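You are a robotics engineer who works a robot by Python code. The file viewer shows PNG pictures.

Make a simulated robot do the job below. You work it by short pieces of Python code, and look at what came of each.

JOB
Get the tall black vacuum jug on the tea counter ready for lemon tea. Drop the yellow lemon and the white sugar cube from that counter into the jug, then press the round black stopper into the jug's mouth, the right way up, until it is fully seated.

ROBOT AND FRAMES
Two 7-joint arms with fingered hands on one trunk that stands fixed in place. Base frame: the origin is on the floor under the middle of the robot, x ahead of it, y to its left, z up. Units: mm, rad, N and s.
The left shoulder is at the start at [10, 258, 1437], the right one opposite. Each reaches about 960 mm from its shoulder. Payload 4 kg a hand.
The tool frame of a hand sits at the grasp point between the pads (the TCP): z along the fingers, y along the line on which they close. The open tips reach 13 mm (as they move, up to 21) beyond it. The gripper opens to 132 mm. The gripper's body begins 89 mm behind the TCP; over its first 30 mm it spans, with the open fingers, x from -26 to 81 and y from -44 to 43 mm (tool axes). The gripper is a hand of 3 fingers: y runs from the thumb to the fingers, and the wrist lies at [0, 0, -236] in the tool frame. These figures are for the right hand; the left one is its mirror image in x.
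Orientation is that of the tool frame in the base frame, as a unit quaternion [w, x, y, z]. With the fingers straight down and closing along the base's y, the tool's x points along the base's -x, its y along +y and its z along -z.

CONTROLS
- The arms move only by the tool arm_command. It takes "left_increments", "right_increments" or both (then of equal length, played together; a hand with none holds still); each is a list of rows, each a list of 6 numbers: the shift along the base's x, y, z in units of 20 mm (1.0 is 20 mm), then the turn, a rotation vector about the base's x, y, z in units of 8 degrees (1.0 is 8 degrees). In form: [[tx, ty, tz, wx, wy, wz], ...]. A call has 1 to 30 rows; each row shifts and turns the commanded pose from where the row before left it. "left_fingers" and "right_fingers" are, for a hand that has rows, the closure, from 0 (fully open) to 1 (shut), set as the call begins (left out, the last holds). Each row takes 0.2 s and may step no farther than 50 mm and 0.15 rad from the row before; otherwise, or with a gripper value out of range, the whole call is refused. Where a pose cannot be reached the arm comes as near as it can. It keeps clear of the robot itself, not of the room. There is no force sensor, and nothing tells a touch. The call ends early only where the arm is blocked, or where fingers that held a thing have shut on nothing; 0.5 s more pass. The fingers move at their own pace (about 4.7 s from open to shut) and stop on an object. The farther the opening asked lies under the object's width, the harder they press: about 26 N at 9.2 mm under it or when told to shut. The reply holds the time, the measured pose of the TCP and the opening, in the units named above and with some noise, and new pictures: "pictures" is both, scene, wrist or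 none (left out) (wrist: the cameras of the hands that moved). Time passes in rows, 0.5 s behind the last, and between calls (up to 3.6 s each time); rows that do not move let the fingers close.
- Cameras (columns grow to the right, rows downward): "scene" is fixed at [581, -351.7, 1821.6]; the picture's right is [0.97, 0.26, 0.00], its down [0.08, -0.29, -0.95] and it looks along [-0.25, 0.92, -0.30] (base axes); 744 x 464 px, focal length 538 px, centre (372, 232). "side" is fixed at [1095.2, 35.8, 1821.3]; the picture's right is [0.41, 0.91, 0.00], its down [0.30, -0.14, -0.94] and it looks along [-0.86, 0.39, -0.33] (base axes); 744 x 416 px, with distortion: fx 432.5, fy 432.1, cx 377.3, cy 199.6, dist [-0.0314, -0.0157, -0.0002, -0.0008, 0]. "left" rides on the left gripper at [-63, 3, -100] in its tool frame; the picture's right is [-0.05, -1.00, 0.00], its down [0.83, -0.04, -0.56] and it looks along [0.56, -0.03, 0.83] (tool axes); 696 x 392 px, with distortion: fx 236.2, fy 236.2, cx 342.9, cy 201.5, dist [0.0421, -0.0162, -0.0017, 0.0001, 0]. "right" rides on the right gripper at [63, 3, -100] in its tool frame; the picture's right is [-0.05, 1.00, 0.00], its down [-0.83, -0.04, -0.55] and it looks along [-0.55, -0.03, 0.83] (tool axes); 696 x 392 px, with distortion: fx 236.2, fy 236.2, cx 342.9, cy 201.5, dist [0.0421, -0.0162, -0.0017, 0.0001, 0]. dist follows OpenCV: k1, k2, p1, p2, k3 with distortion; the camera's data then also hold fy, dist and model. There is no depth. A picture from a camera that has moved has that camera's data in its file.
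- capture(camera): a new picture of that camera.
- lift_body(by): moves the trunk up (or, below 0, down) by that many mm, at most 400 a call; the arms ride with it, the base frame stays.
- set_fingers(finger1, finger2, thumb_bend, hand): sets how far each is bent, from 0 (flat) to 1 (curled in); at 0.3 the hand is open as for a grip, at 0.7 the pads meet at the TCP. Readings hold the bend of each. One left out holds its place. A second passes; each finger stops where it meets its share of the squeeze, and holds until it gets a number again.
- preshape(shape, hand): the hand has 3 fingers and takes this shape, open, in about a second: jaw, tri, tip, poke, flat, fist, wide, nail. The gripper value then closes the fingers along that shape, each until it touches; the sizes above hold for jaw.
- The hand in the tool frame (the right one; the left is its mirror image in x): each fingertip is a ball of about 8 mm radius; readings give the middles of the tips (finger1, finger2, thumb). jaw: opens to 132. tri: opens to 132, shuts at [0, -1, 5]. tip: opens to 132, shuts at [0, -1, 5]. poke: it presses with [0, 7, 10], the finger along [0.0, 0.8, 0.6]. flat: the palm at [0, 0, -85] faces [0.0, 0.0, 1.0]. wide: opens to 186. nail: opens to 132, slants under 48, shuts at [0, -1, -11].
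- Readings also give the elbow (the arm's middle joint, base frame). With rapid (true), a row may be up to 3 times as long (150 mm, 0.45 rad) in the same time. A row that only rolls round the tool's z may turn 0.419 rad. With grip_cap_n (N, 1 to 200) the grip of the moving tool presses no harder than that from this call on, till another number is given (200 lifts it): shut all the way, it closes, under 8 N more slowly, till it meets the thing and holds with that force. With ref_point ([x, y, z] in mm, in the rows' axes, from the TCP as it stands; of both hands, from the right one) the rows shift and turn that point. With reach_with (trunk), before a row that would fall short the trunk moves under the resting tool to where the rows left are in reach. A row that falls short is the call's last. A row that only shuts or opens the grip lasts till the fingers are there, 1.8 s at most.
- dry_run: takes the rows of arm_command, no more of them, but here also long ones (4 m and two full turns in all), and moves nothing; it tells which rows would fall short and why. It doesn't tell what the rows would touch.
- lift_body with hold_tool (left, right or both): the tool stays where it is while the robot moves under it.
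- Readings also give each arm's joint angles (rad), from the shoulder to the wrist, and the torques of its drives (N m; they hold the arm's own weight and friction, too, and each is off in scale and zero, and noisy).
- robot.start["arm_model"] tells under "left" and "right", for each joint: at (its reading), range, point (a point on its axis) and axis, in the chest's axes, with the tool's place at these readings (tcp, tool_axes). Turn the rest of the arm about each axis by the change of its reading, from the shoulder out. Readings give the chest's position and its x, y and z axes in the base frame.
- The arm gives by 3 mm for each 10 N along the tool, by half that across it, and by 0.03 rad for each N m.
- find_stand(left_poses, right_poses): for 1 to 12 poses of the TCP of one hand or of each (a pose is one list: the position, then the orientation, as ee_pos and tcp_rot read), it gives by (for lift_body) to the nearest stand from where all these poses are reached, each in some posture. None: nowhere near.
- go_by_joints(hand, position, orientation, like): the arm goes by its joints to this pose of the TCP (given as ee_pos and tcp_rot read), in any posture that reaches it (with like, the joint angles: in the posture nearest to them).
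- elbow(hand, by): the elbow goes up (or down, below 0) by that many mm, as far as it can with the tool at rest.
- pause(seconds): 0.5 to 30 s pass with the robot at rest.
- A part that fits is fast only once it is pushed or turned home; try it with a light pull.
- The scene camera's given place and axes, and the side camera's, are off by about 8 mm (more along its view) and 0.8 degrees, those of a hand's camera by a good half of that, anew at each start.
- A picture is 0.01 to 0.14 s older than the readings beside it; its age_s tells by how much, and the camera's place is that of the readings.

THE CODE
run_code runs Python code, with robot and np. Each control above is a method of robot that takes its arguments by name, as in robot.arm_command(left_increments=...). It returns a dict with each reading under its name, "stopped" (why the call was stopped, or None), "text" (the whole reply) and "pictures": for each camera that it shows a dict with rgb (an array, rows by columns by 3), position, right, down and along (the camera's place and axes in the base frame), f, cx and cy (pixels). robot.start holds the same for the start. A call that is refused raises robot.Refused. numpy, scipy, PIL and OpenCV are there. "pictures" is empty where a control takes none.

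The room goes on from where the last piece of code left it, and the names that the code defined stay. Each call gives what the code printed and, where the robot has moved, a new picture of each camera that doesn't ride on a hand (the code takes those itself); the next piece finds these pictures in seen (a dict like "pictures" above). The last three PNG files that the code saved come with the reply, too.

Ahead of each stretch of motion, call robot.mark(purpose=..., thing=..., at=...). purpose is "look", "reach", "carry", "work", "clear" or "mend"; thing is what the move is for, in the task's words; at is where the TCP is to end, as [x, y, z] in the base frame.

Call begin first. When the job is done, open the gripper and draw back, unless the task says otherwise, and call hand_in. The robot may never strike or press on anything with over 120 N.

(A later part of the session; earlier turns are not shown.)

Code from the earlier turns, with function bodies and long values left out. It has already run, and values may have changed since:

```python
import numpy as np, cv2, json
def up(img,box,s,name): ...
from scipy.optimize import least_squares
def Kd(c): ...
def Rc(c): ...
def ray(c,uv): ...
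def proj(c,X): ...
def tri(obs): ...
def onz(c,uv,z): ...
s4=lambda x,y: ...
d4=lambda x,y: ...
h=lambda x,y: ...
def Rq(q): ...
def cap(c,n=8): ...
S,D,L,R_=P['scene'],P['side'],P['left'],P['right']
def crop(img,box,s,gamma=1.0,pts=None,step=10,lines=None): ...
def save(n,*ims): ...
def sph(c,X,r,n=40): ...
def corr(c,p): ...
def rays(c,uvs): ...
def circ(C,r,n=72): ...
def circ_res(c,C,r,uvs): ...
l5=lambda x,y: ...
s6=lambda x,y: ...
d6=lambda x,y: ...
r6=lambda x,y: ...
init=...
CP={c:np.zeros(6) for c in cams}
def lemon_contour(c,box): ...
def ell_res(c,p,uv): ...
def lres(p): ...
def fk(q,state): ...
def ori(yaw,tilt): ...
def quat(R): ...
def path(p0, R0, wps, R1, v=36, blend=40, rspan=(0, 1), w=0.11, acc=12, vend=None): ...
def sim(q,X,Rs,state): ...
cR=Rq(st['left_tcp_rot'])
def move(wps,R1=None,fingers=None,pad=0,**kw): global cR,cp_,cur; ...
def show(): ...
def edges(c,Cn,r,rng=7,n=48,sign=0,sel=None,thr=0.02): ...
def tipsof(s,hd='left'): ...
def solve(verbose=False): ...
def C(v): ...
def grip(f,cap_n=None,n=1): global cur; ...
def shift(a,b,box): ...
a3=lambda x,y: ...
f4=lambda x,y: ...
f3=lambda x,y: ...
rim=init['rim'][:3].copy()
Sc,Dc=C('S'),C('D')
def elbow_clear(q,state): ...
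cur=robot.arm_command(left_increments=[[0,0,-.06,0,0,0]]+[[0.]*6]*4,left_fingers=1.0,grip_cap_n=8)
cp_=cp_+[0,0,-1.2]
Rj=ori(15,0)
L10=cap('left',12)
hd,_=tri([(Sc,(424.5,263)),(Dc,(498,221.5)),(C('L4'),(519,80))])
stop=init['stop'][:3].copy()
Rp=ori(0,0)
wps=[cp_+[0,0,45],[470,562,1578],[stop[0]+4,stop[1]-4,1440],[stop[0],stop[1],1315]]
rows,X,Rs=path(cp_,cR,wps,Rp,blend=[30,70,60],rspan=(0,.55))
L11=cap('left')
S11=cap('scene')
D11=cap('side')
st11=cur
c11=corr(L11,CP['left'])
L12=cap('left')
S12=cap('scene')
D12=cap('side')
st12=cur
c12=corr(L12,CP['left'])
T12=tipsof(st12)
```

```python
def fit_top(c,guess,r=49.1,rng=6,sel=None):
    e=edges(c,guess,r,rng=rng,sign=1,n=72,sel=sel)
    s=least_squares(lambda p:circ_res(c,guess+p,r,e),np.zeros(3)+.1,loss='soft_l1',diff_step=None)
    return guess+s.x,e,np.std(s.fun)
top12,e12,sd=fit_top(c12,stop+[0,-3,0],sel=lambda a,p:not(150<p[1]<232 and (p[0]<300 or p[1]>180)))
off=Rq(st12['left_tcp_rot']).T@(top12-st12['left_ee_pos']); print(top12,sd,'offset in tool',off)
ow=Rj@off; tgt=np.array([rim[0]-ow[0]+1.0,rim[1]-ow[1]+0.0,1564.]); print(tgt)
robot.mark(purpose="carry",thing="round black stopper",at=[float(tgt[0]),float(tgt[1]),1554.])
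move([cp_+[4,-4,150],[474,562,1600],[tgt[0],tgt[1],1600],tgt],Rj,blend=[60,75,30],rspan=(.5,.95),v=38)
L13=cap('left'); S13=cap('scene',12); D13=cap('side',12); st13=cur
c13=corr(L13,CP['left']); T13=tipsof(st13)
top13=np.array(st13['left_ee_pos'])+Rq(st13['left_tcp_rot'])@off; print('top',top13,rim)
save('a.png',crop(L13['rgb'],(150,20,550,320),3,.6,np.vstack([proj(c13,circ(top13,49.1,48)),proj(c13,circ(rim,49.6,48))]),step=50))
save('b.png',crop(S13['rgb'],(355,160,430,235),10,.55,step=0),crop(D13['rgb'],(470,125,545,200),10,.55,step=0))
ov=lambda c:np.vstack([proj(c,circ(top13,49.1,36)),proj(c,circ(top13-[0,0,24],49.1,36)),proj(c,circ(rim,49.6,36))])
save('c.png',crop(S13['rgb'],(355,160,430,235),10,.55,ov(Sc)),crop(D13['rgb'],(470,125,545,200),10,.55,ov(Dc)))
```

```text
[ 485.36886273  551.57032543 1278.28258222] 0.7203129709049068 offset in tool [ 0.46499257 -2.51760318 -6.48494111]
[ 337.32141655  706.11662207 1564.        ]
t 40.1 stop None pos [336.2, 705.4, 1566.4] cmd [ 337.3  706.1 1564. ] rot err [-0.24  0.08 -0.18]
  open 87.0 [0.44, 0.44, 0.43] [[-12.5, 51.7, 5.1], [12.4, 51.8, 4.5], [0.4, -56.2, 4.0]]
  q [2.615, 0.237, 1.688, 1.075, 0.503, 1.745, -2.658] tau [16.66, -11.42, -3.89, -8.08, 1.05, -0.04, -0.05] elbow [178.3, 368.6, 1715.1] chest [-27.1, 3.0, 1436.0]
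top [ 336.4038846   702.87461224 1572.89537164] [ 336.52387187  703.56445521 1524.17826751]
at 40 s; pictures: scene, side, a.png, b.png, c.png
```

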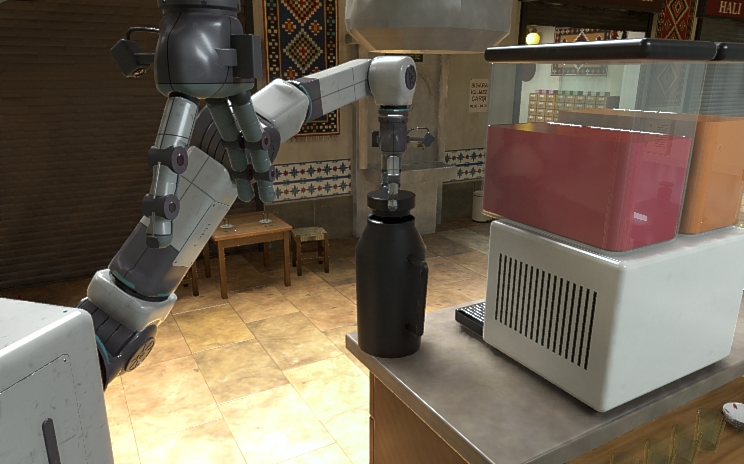

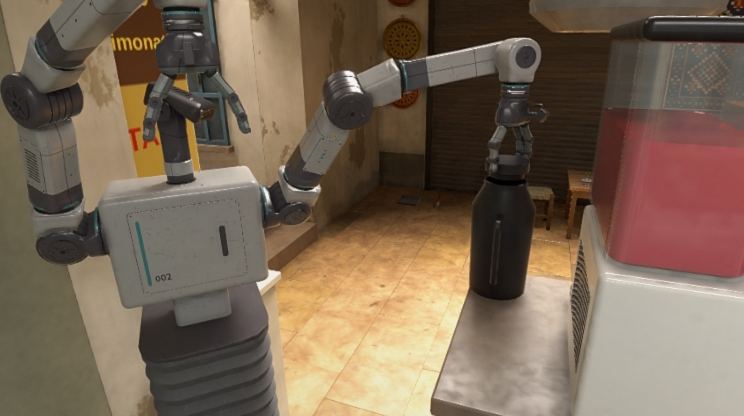

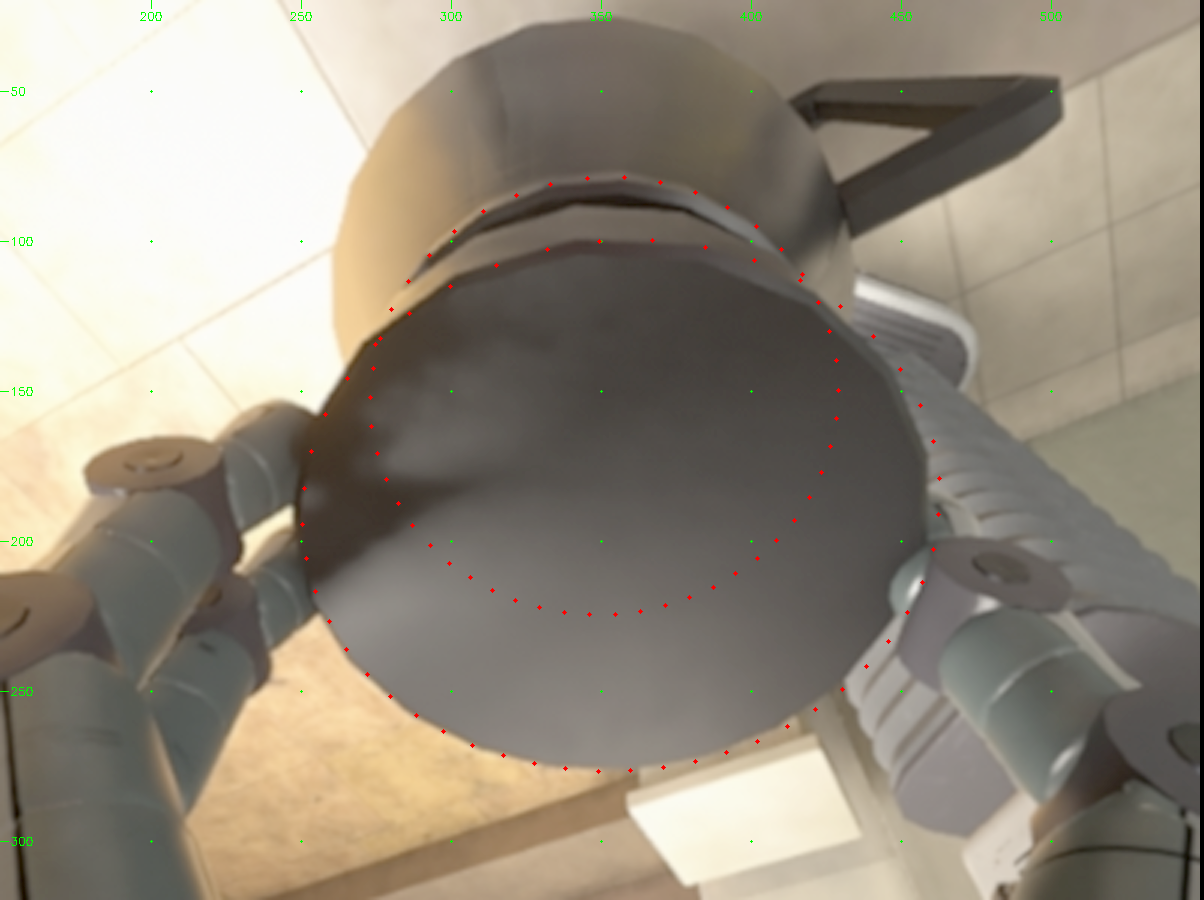

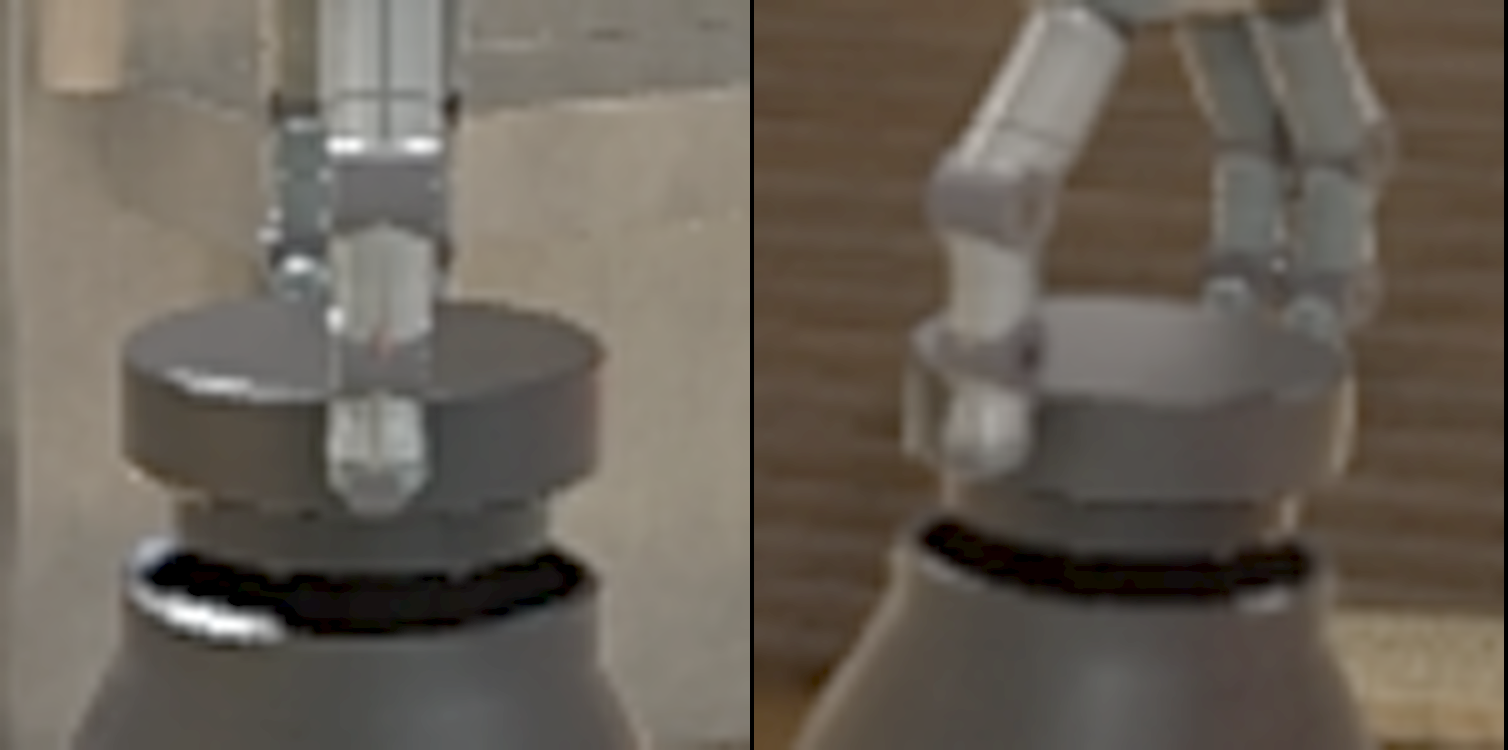

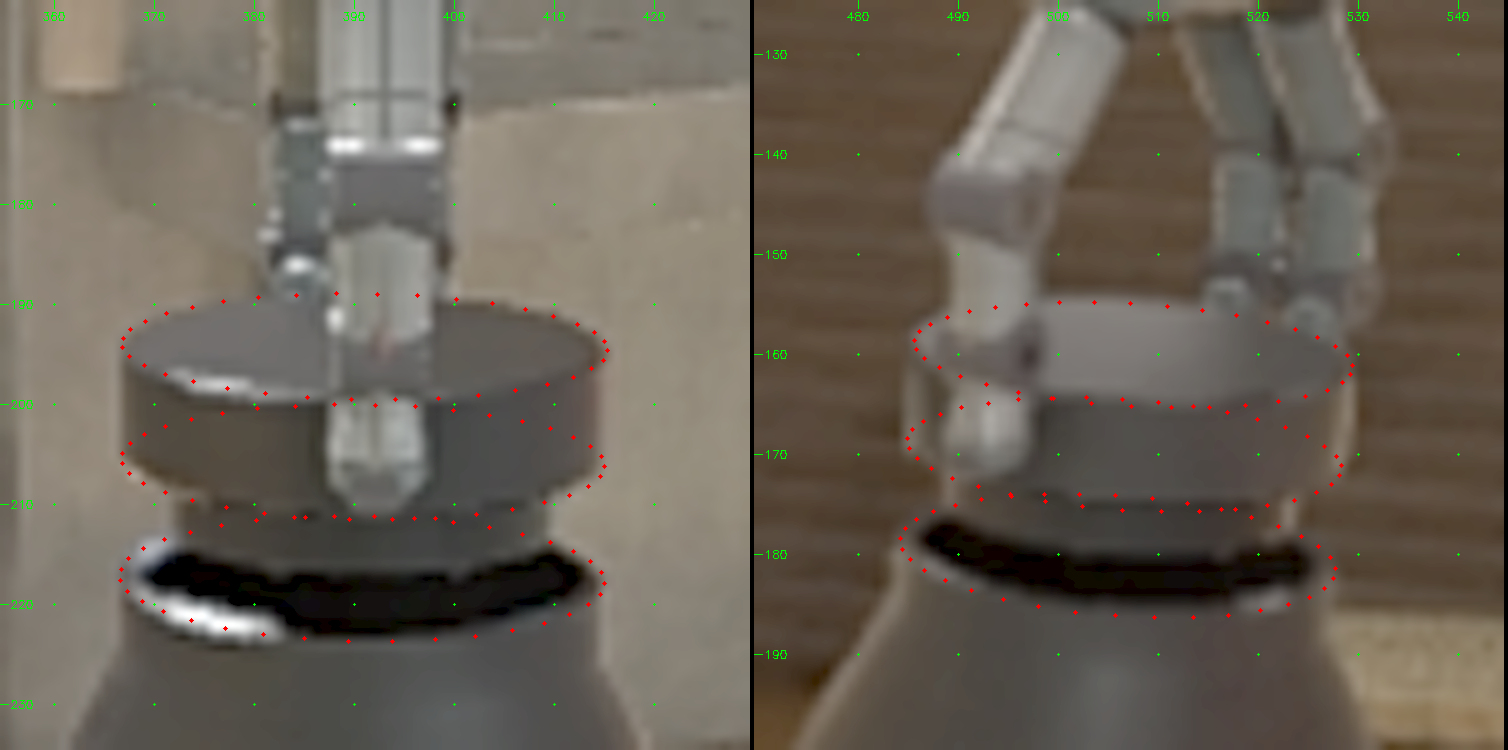

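```python
def force(s,ref):
    J=fk(s['left_joint angles'],s)[3][:3]/1000; d=np.array(s['left_joint torques'])-ref['left_joint torques']
    return 'Fz up on hand %.1f'%(-(J[2]@d)/(J[2]@J[2])), (-np.linalg.lstsq(J.T/np.array([.5,.4,.2,.25,.07,.05,.05])[:,None],d/np.array([.5,.4,.2,.25,.07,.05,.05]),rcond=None)[0]).round(1)
def look(n=10):
    a,b,c=cap('left',4),cap('scene',n),cap('side',n)
    save('a.png',crop(a['rgb'],(150,20,550,320),3,.6,step=50))
    save('b.png',crop(b['rgb'],(355,170,430,245),10,.55),crop(c['rgb'],(470,135,545,210),10,.55))
    print('jug shift px',shift(S,b,(350,235,432,362)),shift(D,c,(465,196,540,302)),force(cur,st13))
    return a,b,c
robot.mark(purpose="work",thing="round black stopper",at=[float(tgt[0]),float(tgt[1]),1538.])
move([cp_+[0,.3,-27]],v=7,acc=6)
L14,S14,D14=look(); st14=cur
```

```text
t 41.5 stop None pos [335.8, 705.6, 1540.5] cmd [ 337.3  706.4 1537. ] rot err [-0.03  0.23 -0.18]
  open 87.0 [0.43, 0.44, 0.43] [[-12.5, 51.7, 5.1], [12.4, 51.8, 4.5], [0.4, -56.2, 4.0]]
  q [2.606, 0.209, 1.705, 1.169, 0.504, 1.672, -2.674] tau [14.42, -9.66, -3.42, -7.36, 0.87, 0.23, 0.0] elbow [177.9, 357.6, 1712.5] chest [-27.5, 2.5, 1435.7]
jug shift px [-0.08 -0.08] [-0.04  0.03] ('Fz up on hand 4.5', array([0.2, 1. , 3.3]))
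at 41 s; pictures: scene, side, a.png, b.png
```

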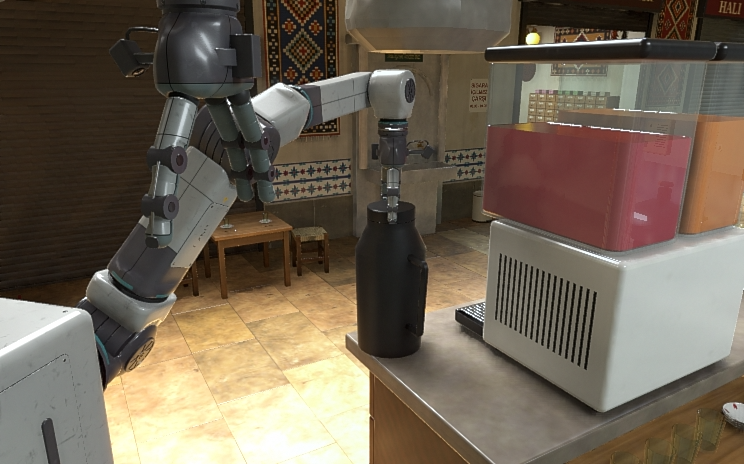

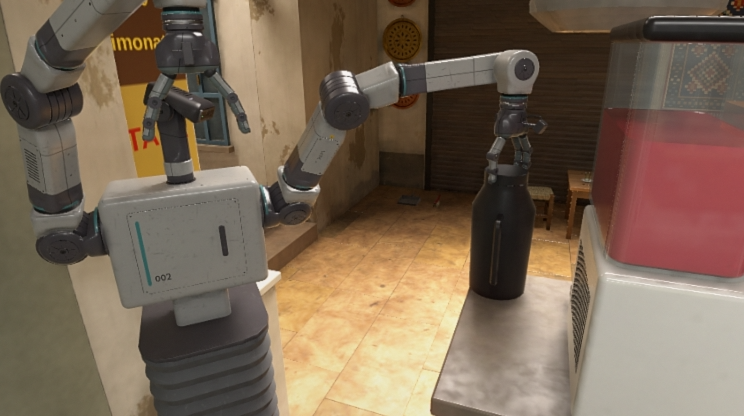

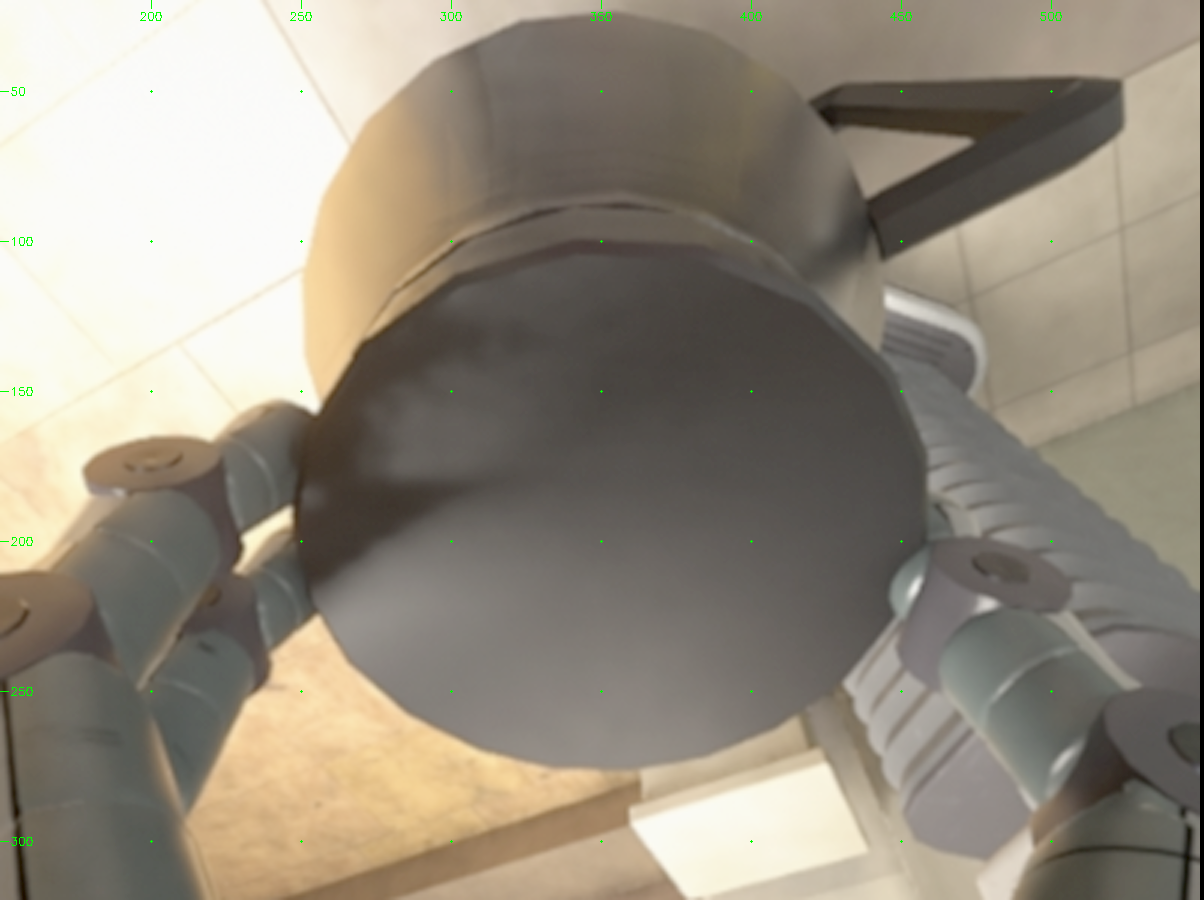

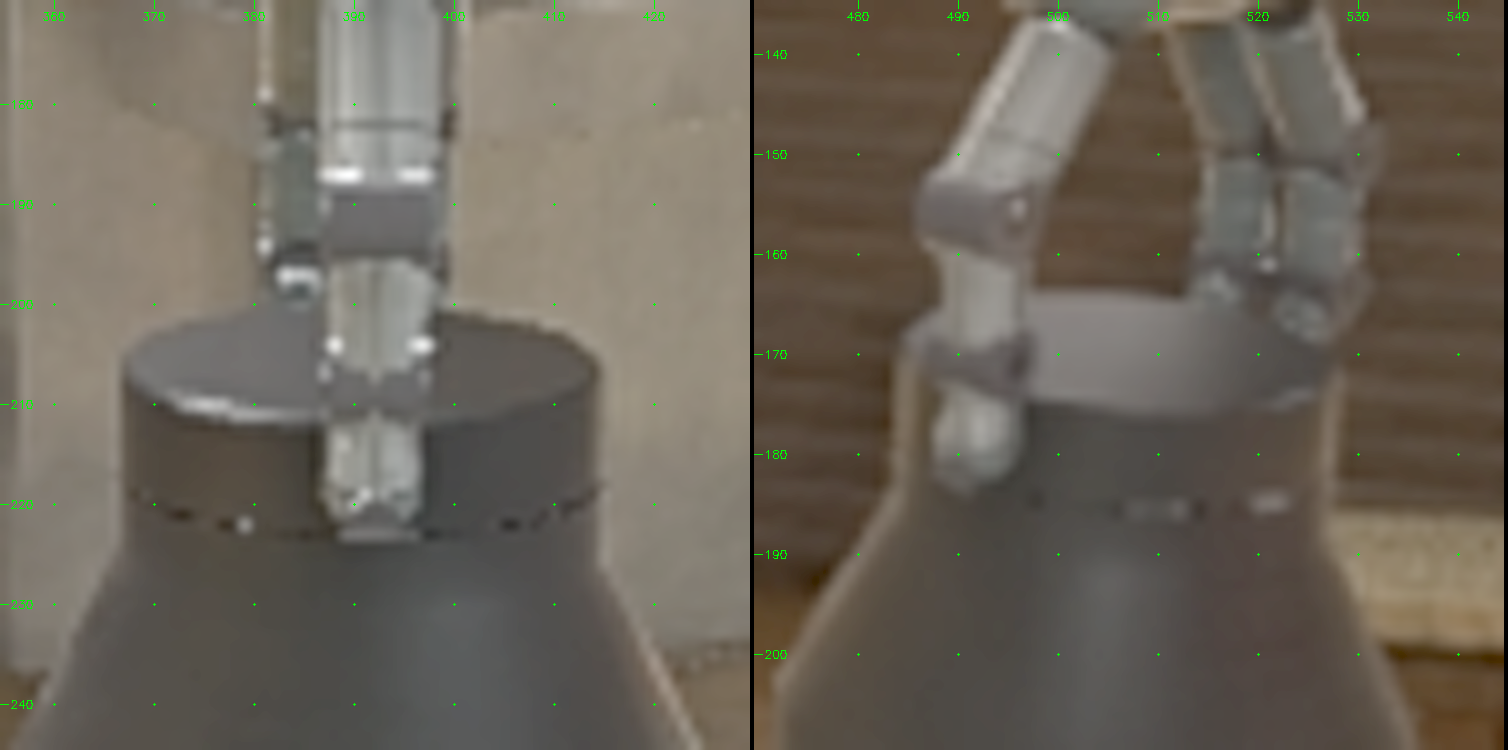

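```python
move([cp_+[0,0,-9]],v=3,acc=5)
L15,S15,D15=look(); st15=cur
print('stopper shift px',shift(S14,S15,(362,198,385,214)),shift(S14,S15,(400,198,420,214)),shift(D14,D15,(499,160,512,180)))
```

```text
t 42.3 stop None pos [337.4, 704.5, 1540.4] cmd [ 337.3  706.4 1528. ] rot err [ 0.14 -0.21 -0.18]
  open 86.4 [0.43, 0.43, 0.44] [[-12.5, 51.7, 5.1], [12.4, 51.8, 4.5], [0.2, -54.6, 3.8]]
  q [2.602, 0.211, 1.709, 1.173, 0.508, 1.662, -2.676] tau [7.25, -4.1, -0.86, -1.31, -0.29, 0.49, -0.03] elbow [180.6, 359.1, 1716.2] chest [-29.2, -0.2, 1436.4]
jug shift px [-0.11 -0.06] [-0.08  0.  ] ('Fz up on hand 22.4', array([ 0.6,  2. , 20.8]))
stopper shift px [-0.09  0.11] [-0.28  0.02] [0.05 0.04]
at 42 s; pictures: scene, side, a.png, b.png
```

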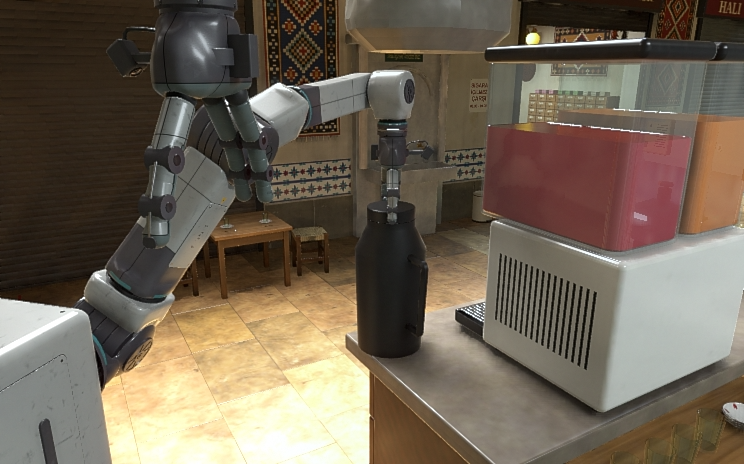

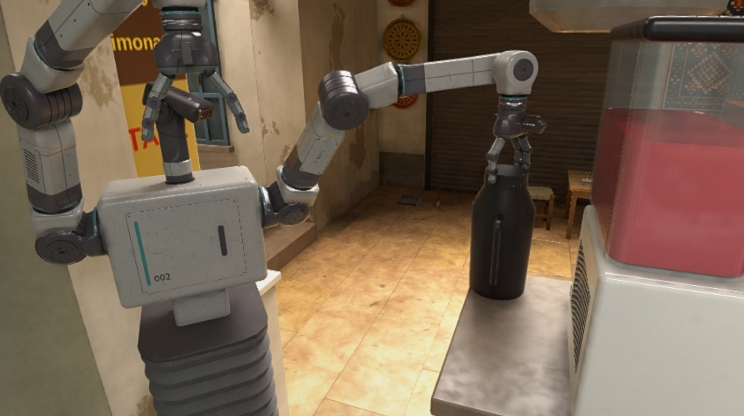

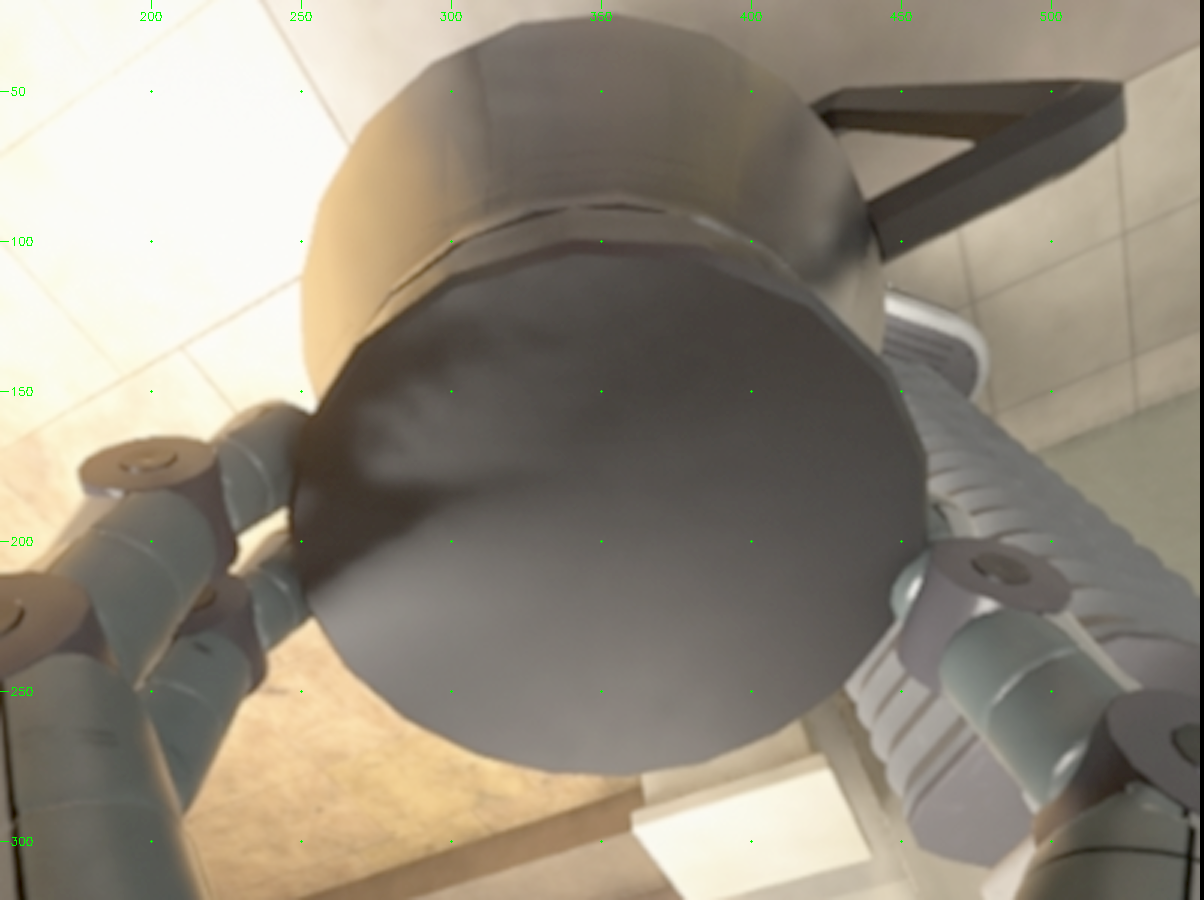

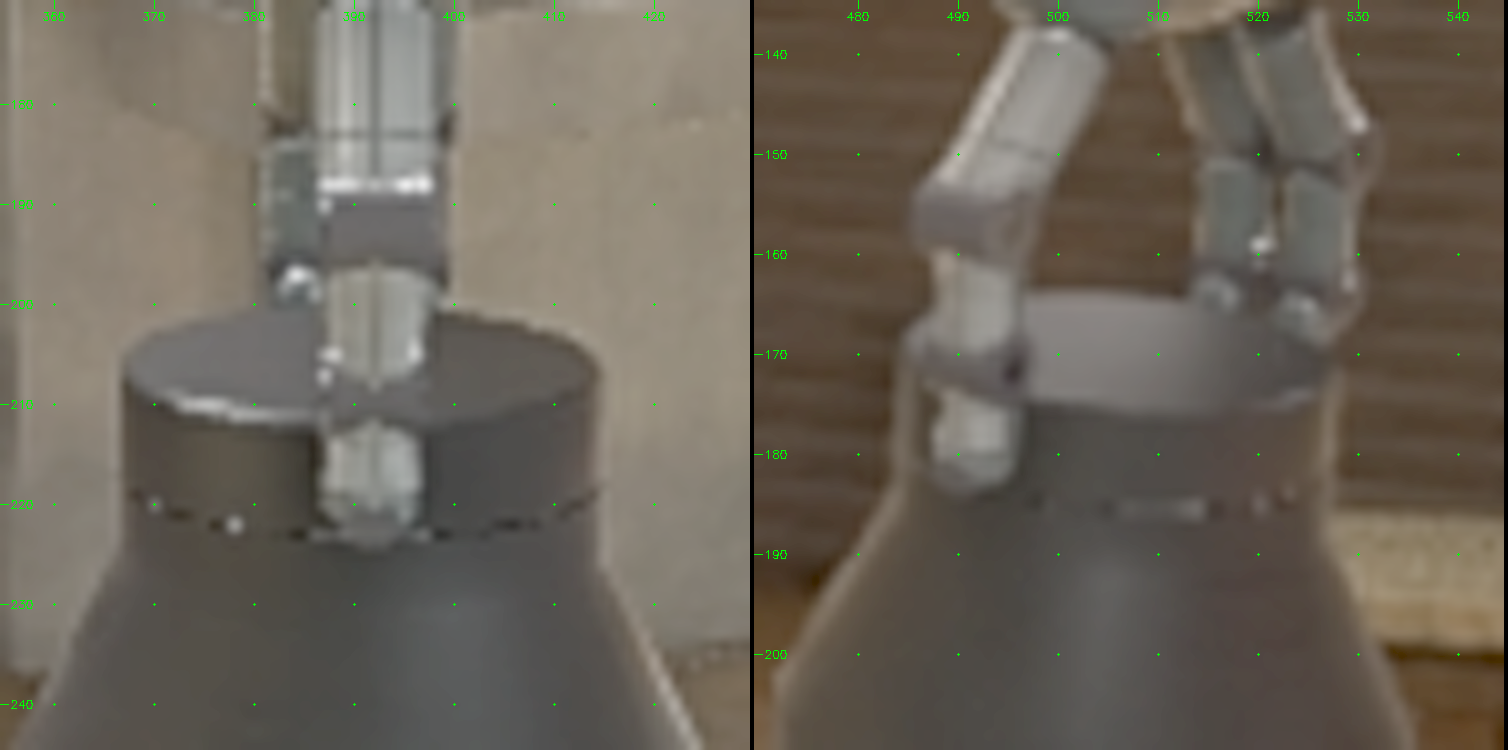

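```python
move([cp_+[0,.5,-8]],v=3,acc=5)
L16,S16,D16=look(); st16=cur
print('stopper shift px',shift(S14,S16,(362,198,385,214)),shift(S14,S16,(400,198,420,214)),shift(D14,D16,(499,160,512,180)))
```

```text
t 43.2 stop None pos [336.8, 706.2, 1536.1] cmd [ 337.3  706.9 1520. ] rot err [ 0.48 -0.17 -0.18]
  open 85.5 [0.43, 0.43, 0.44] [[-12.5, 51.7, 5.1], [12.4, 51.8, 4.5], [0.2, -54.6, 3.8]]
  q [2.601, 0.208, 1.712, 1.187, 0.51, 1.648, -2.677] tau [5.13, -1.84, 0.09, 1.5, -0.72, 0.46, -0.08] elbow [181.1, 359.8, 1713.9] chest [-29.5, -0.7, 1436.4]
jug shift px [-0.11 -0.05] [-0.07  0.03] ('Fz up on hand 29.2', array([ 0.6,  1.8, 27.8]))
stopper shift px [-0.15  0.14] [-0.    0.26] [-0.03 -0.02]
at 43 s; pictures: scene, side, a.png, b.png
```

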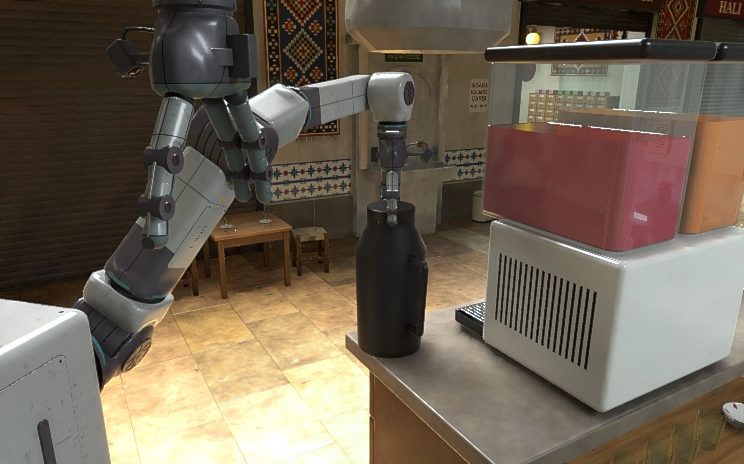

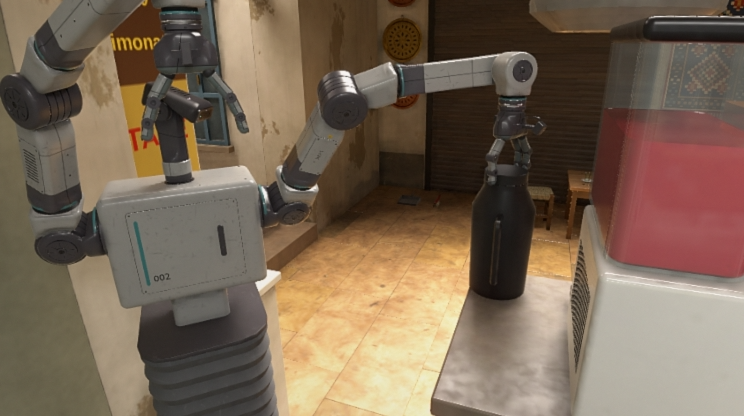

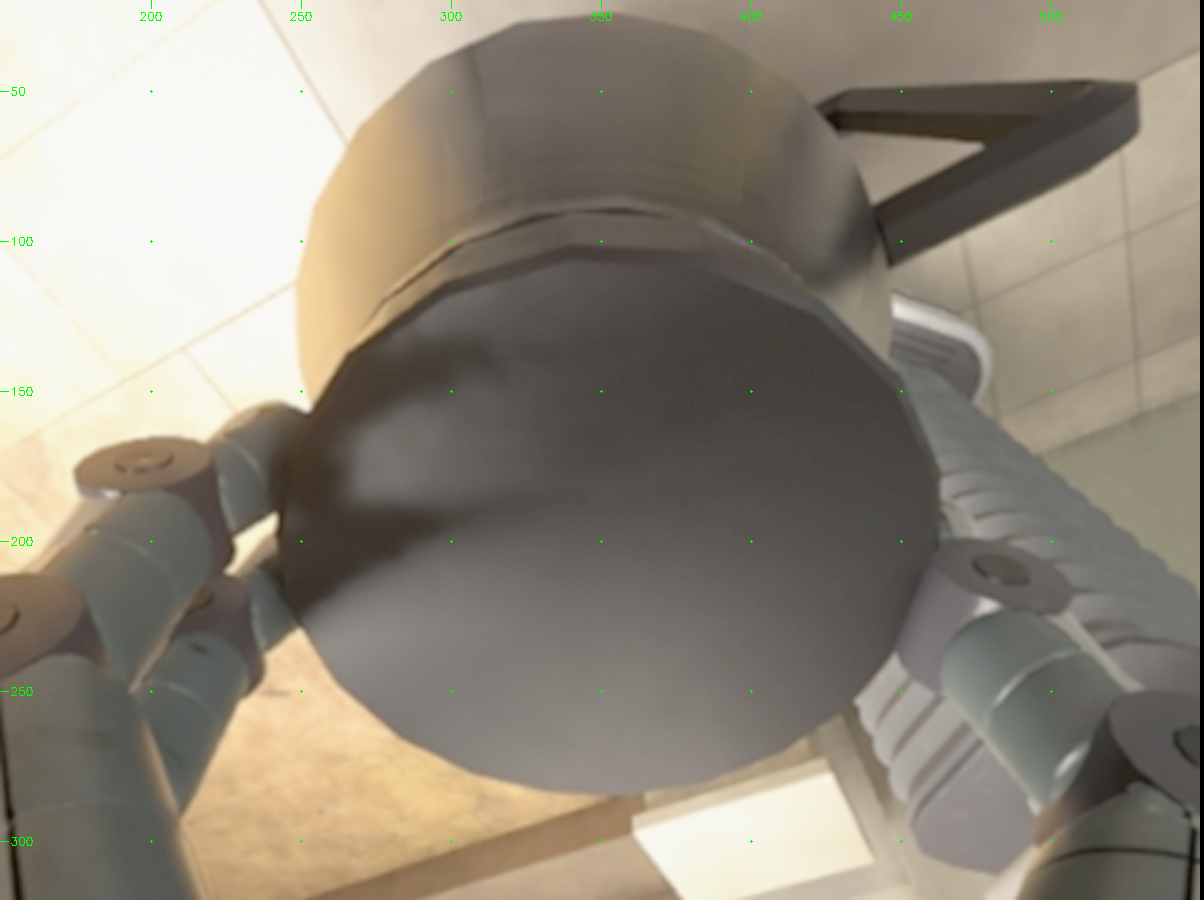

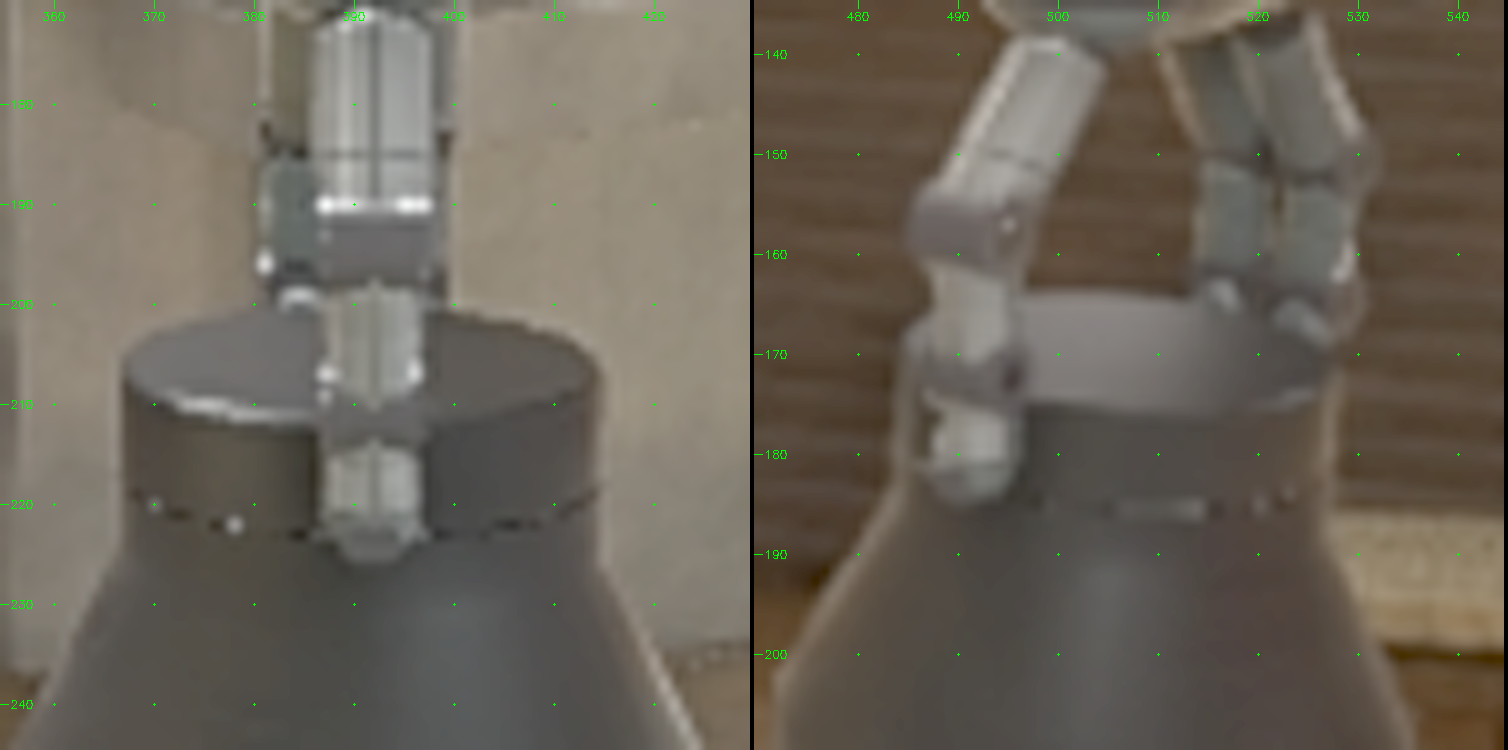

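```python
robot.mark(purpose="work",thing="round black stopper",at=[float(cp_[0]),float(cp_[1]),1538.])
move([[cp_[0],cp_[1]-.5,1537.3]],v=6,acc=5)
L17,S17,D17=look(); st17=cur
print('stopper shift px',shift(S16,S17,(362,198,385,214)),shift(S16,S17,(400,198,420,214)),shift(D16,D17,(499,160,512,180)))
```

```text
t 44.5 stop None pos [337.0, 705.4, 1540.1] cmd [ 337.3  706.4 1537.3] rot err [-0.24  0.08 -0.07]
  open 85.4 [0.43, 0.43, 0.44] [[-12.5, 51.7, 5.1], [12.4, 51.8, 4.5], [0.2, -54.6, 3.8]]
  q [2.604, 0.209, 1.707, 1.171, 0.506, 1.672, -2.676] tau [16.21, -10.9, -3.94, -8.8, 1.13, 0.07, 0.0] elbow [178.5, 359.2, 1711.4] chest [-28.9, 2.0, 1438.0]
jug shift px [-0.08 -0.09] [-0.04  0.01] ('Fz up on hand 0.3', array([-0. ,  0.4, -0.7]))
stopper shift px [ 0.48 -1.42] [-0.18 -1.08] [ 0.44 -0.92]
at 45 s; pictures: scene, side, a.png, b.png
```

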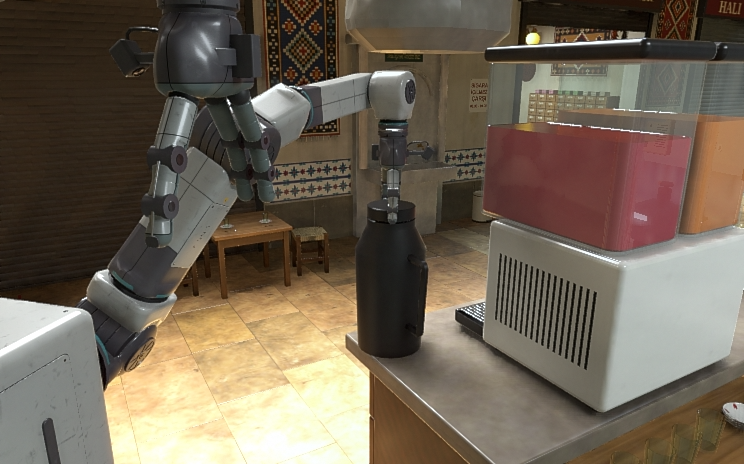

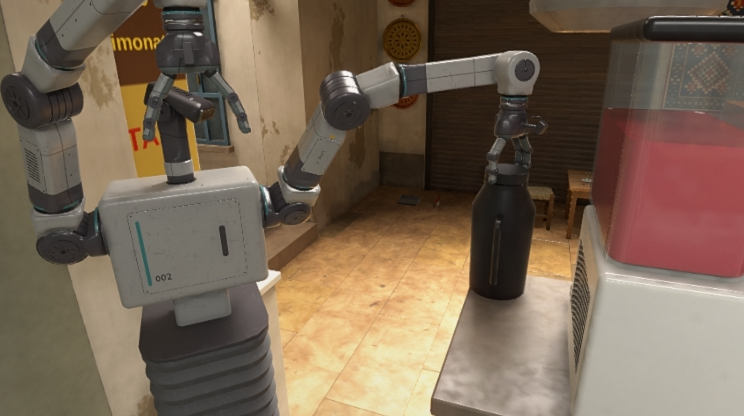

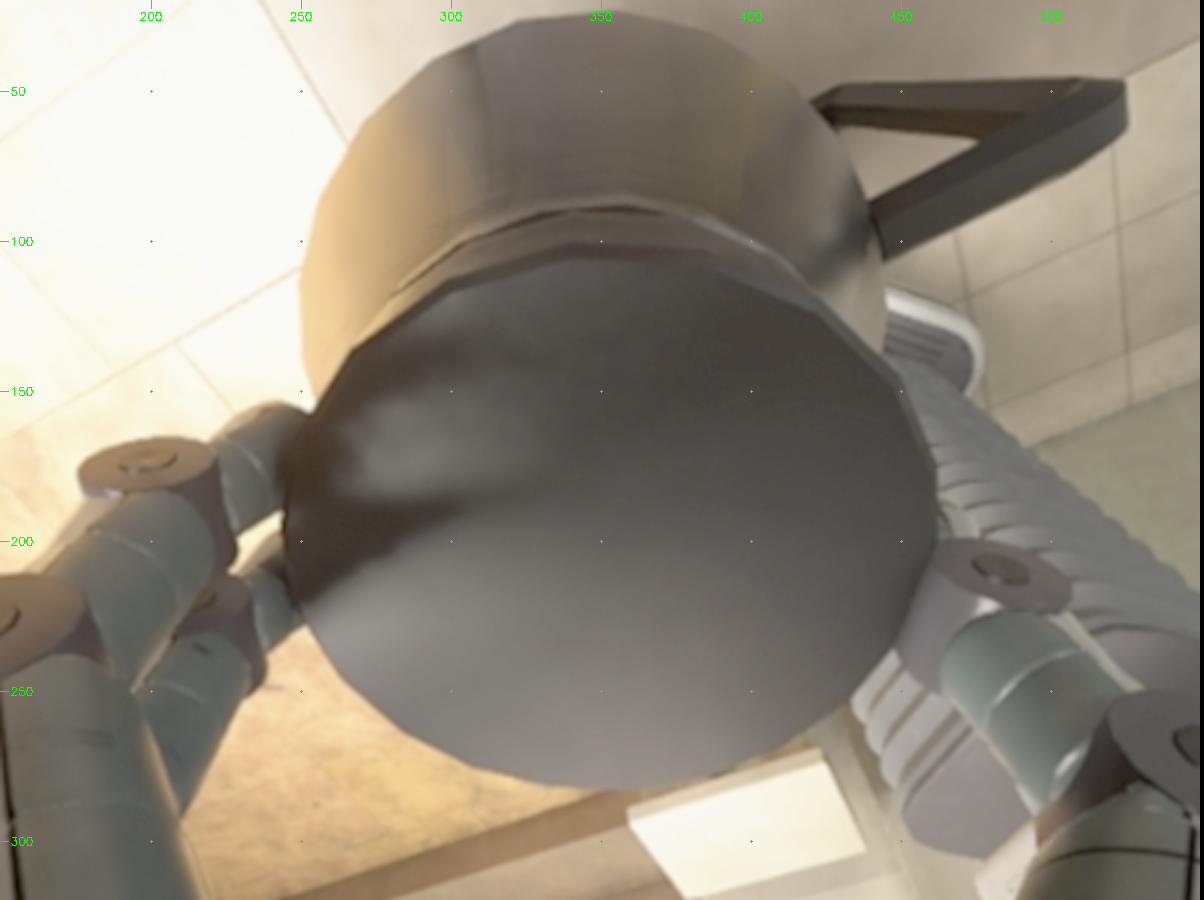

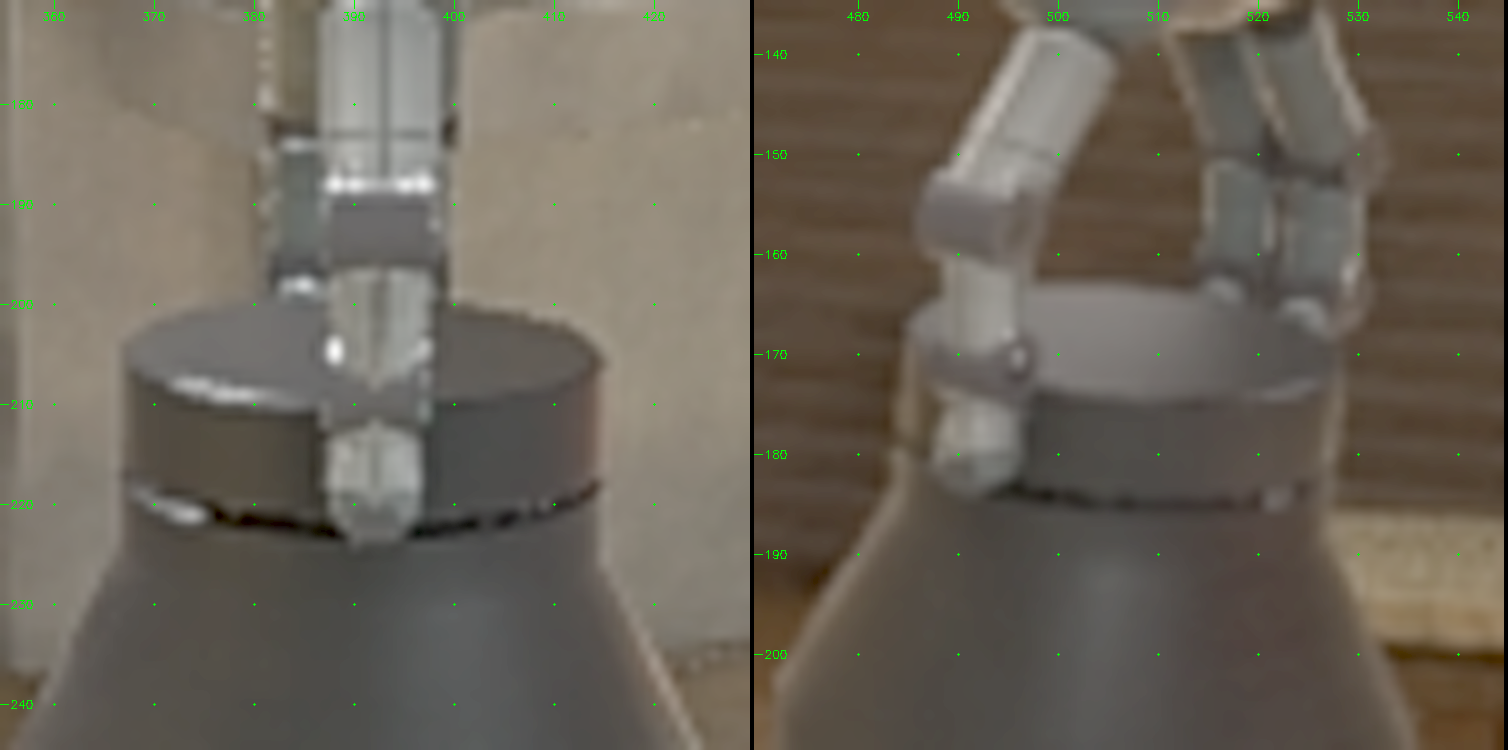

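```python
seat=np.array([337.1,706.1,1532.5])
robot.mark(purpose="mend",thing="round black stopper",at=list(map(float,seat)))
r1,_,_=path(cp_,cR,[seat+[0,0,33]],cR,v=14,acc=10); r2,_,_=path(seat+[0,0,33],cR,[seat],cR,v=10,acc=7)
cur=robot.arm_command(left_increments=r1+r2); cp_=seat.copy(); show()
L18,S18,D18=look(); st18=cur
print('stopper shift px',shift(S16,S18,(362,198,385,214)),shift(S16,S18,(400,198,420,214)),shift(D16,D18,(499,160,512,180)))
```

```text
t 46.7 stop None pos [335.2, 705.2, 1537.2] cmd [ 337.1  706.1 1532.5] rot err [ 0.1   0.13 -0.07]
  open 85.4 [0.43, 0.43, 0.44] [[-12.5, 51.7, 5.1], [12.4, 51.8, 4.5], [0.2, -54.6, 3.8]]
  q [2.601, 0.204, 1.705, 1.187, 0.508, 1.658, -2.679] tau [13.61, -9.92, -2.95, -6.22, 0.79, 0.38, -0.05] elbow [182.7, 358.1, 1714.2] chest [-29.1, 1.6, 1438.1]
jug shift px [-0.08 -0.09] [-0.04  0.01] ('Fz up on hand 6.1', array([0.2, 1.7, 5.4]))
stopper shift px [ 0.19 -0.23] [-0.28 -0.2 ] [ 0.75 -0.13]
at 47 s; pictures: scene, side, a.png, b.png
```

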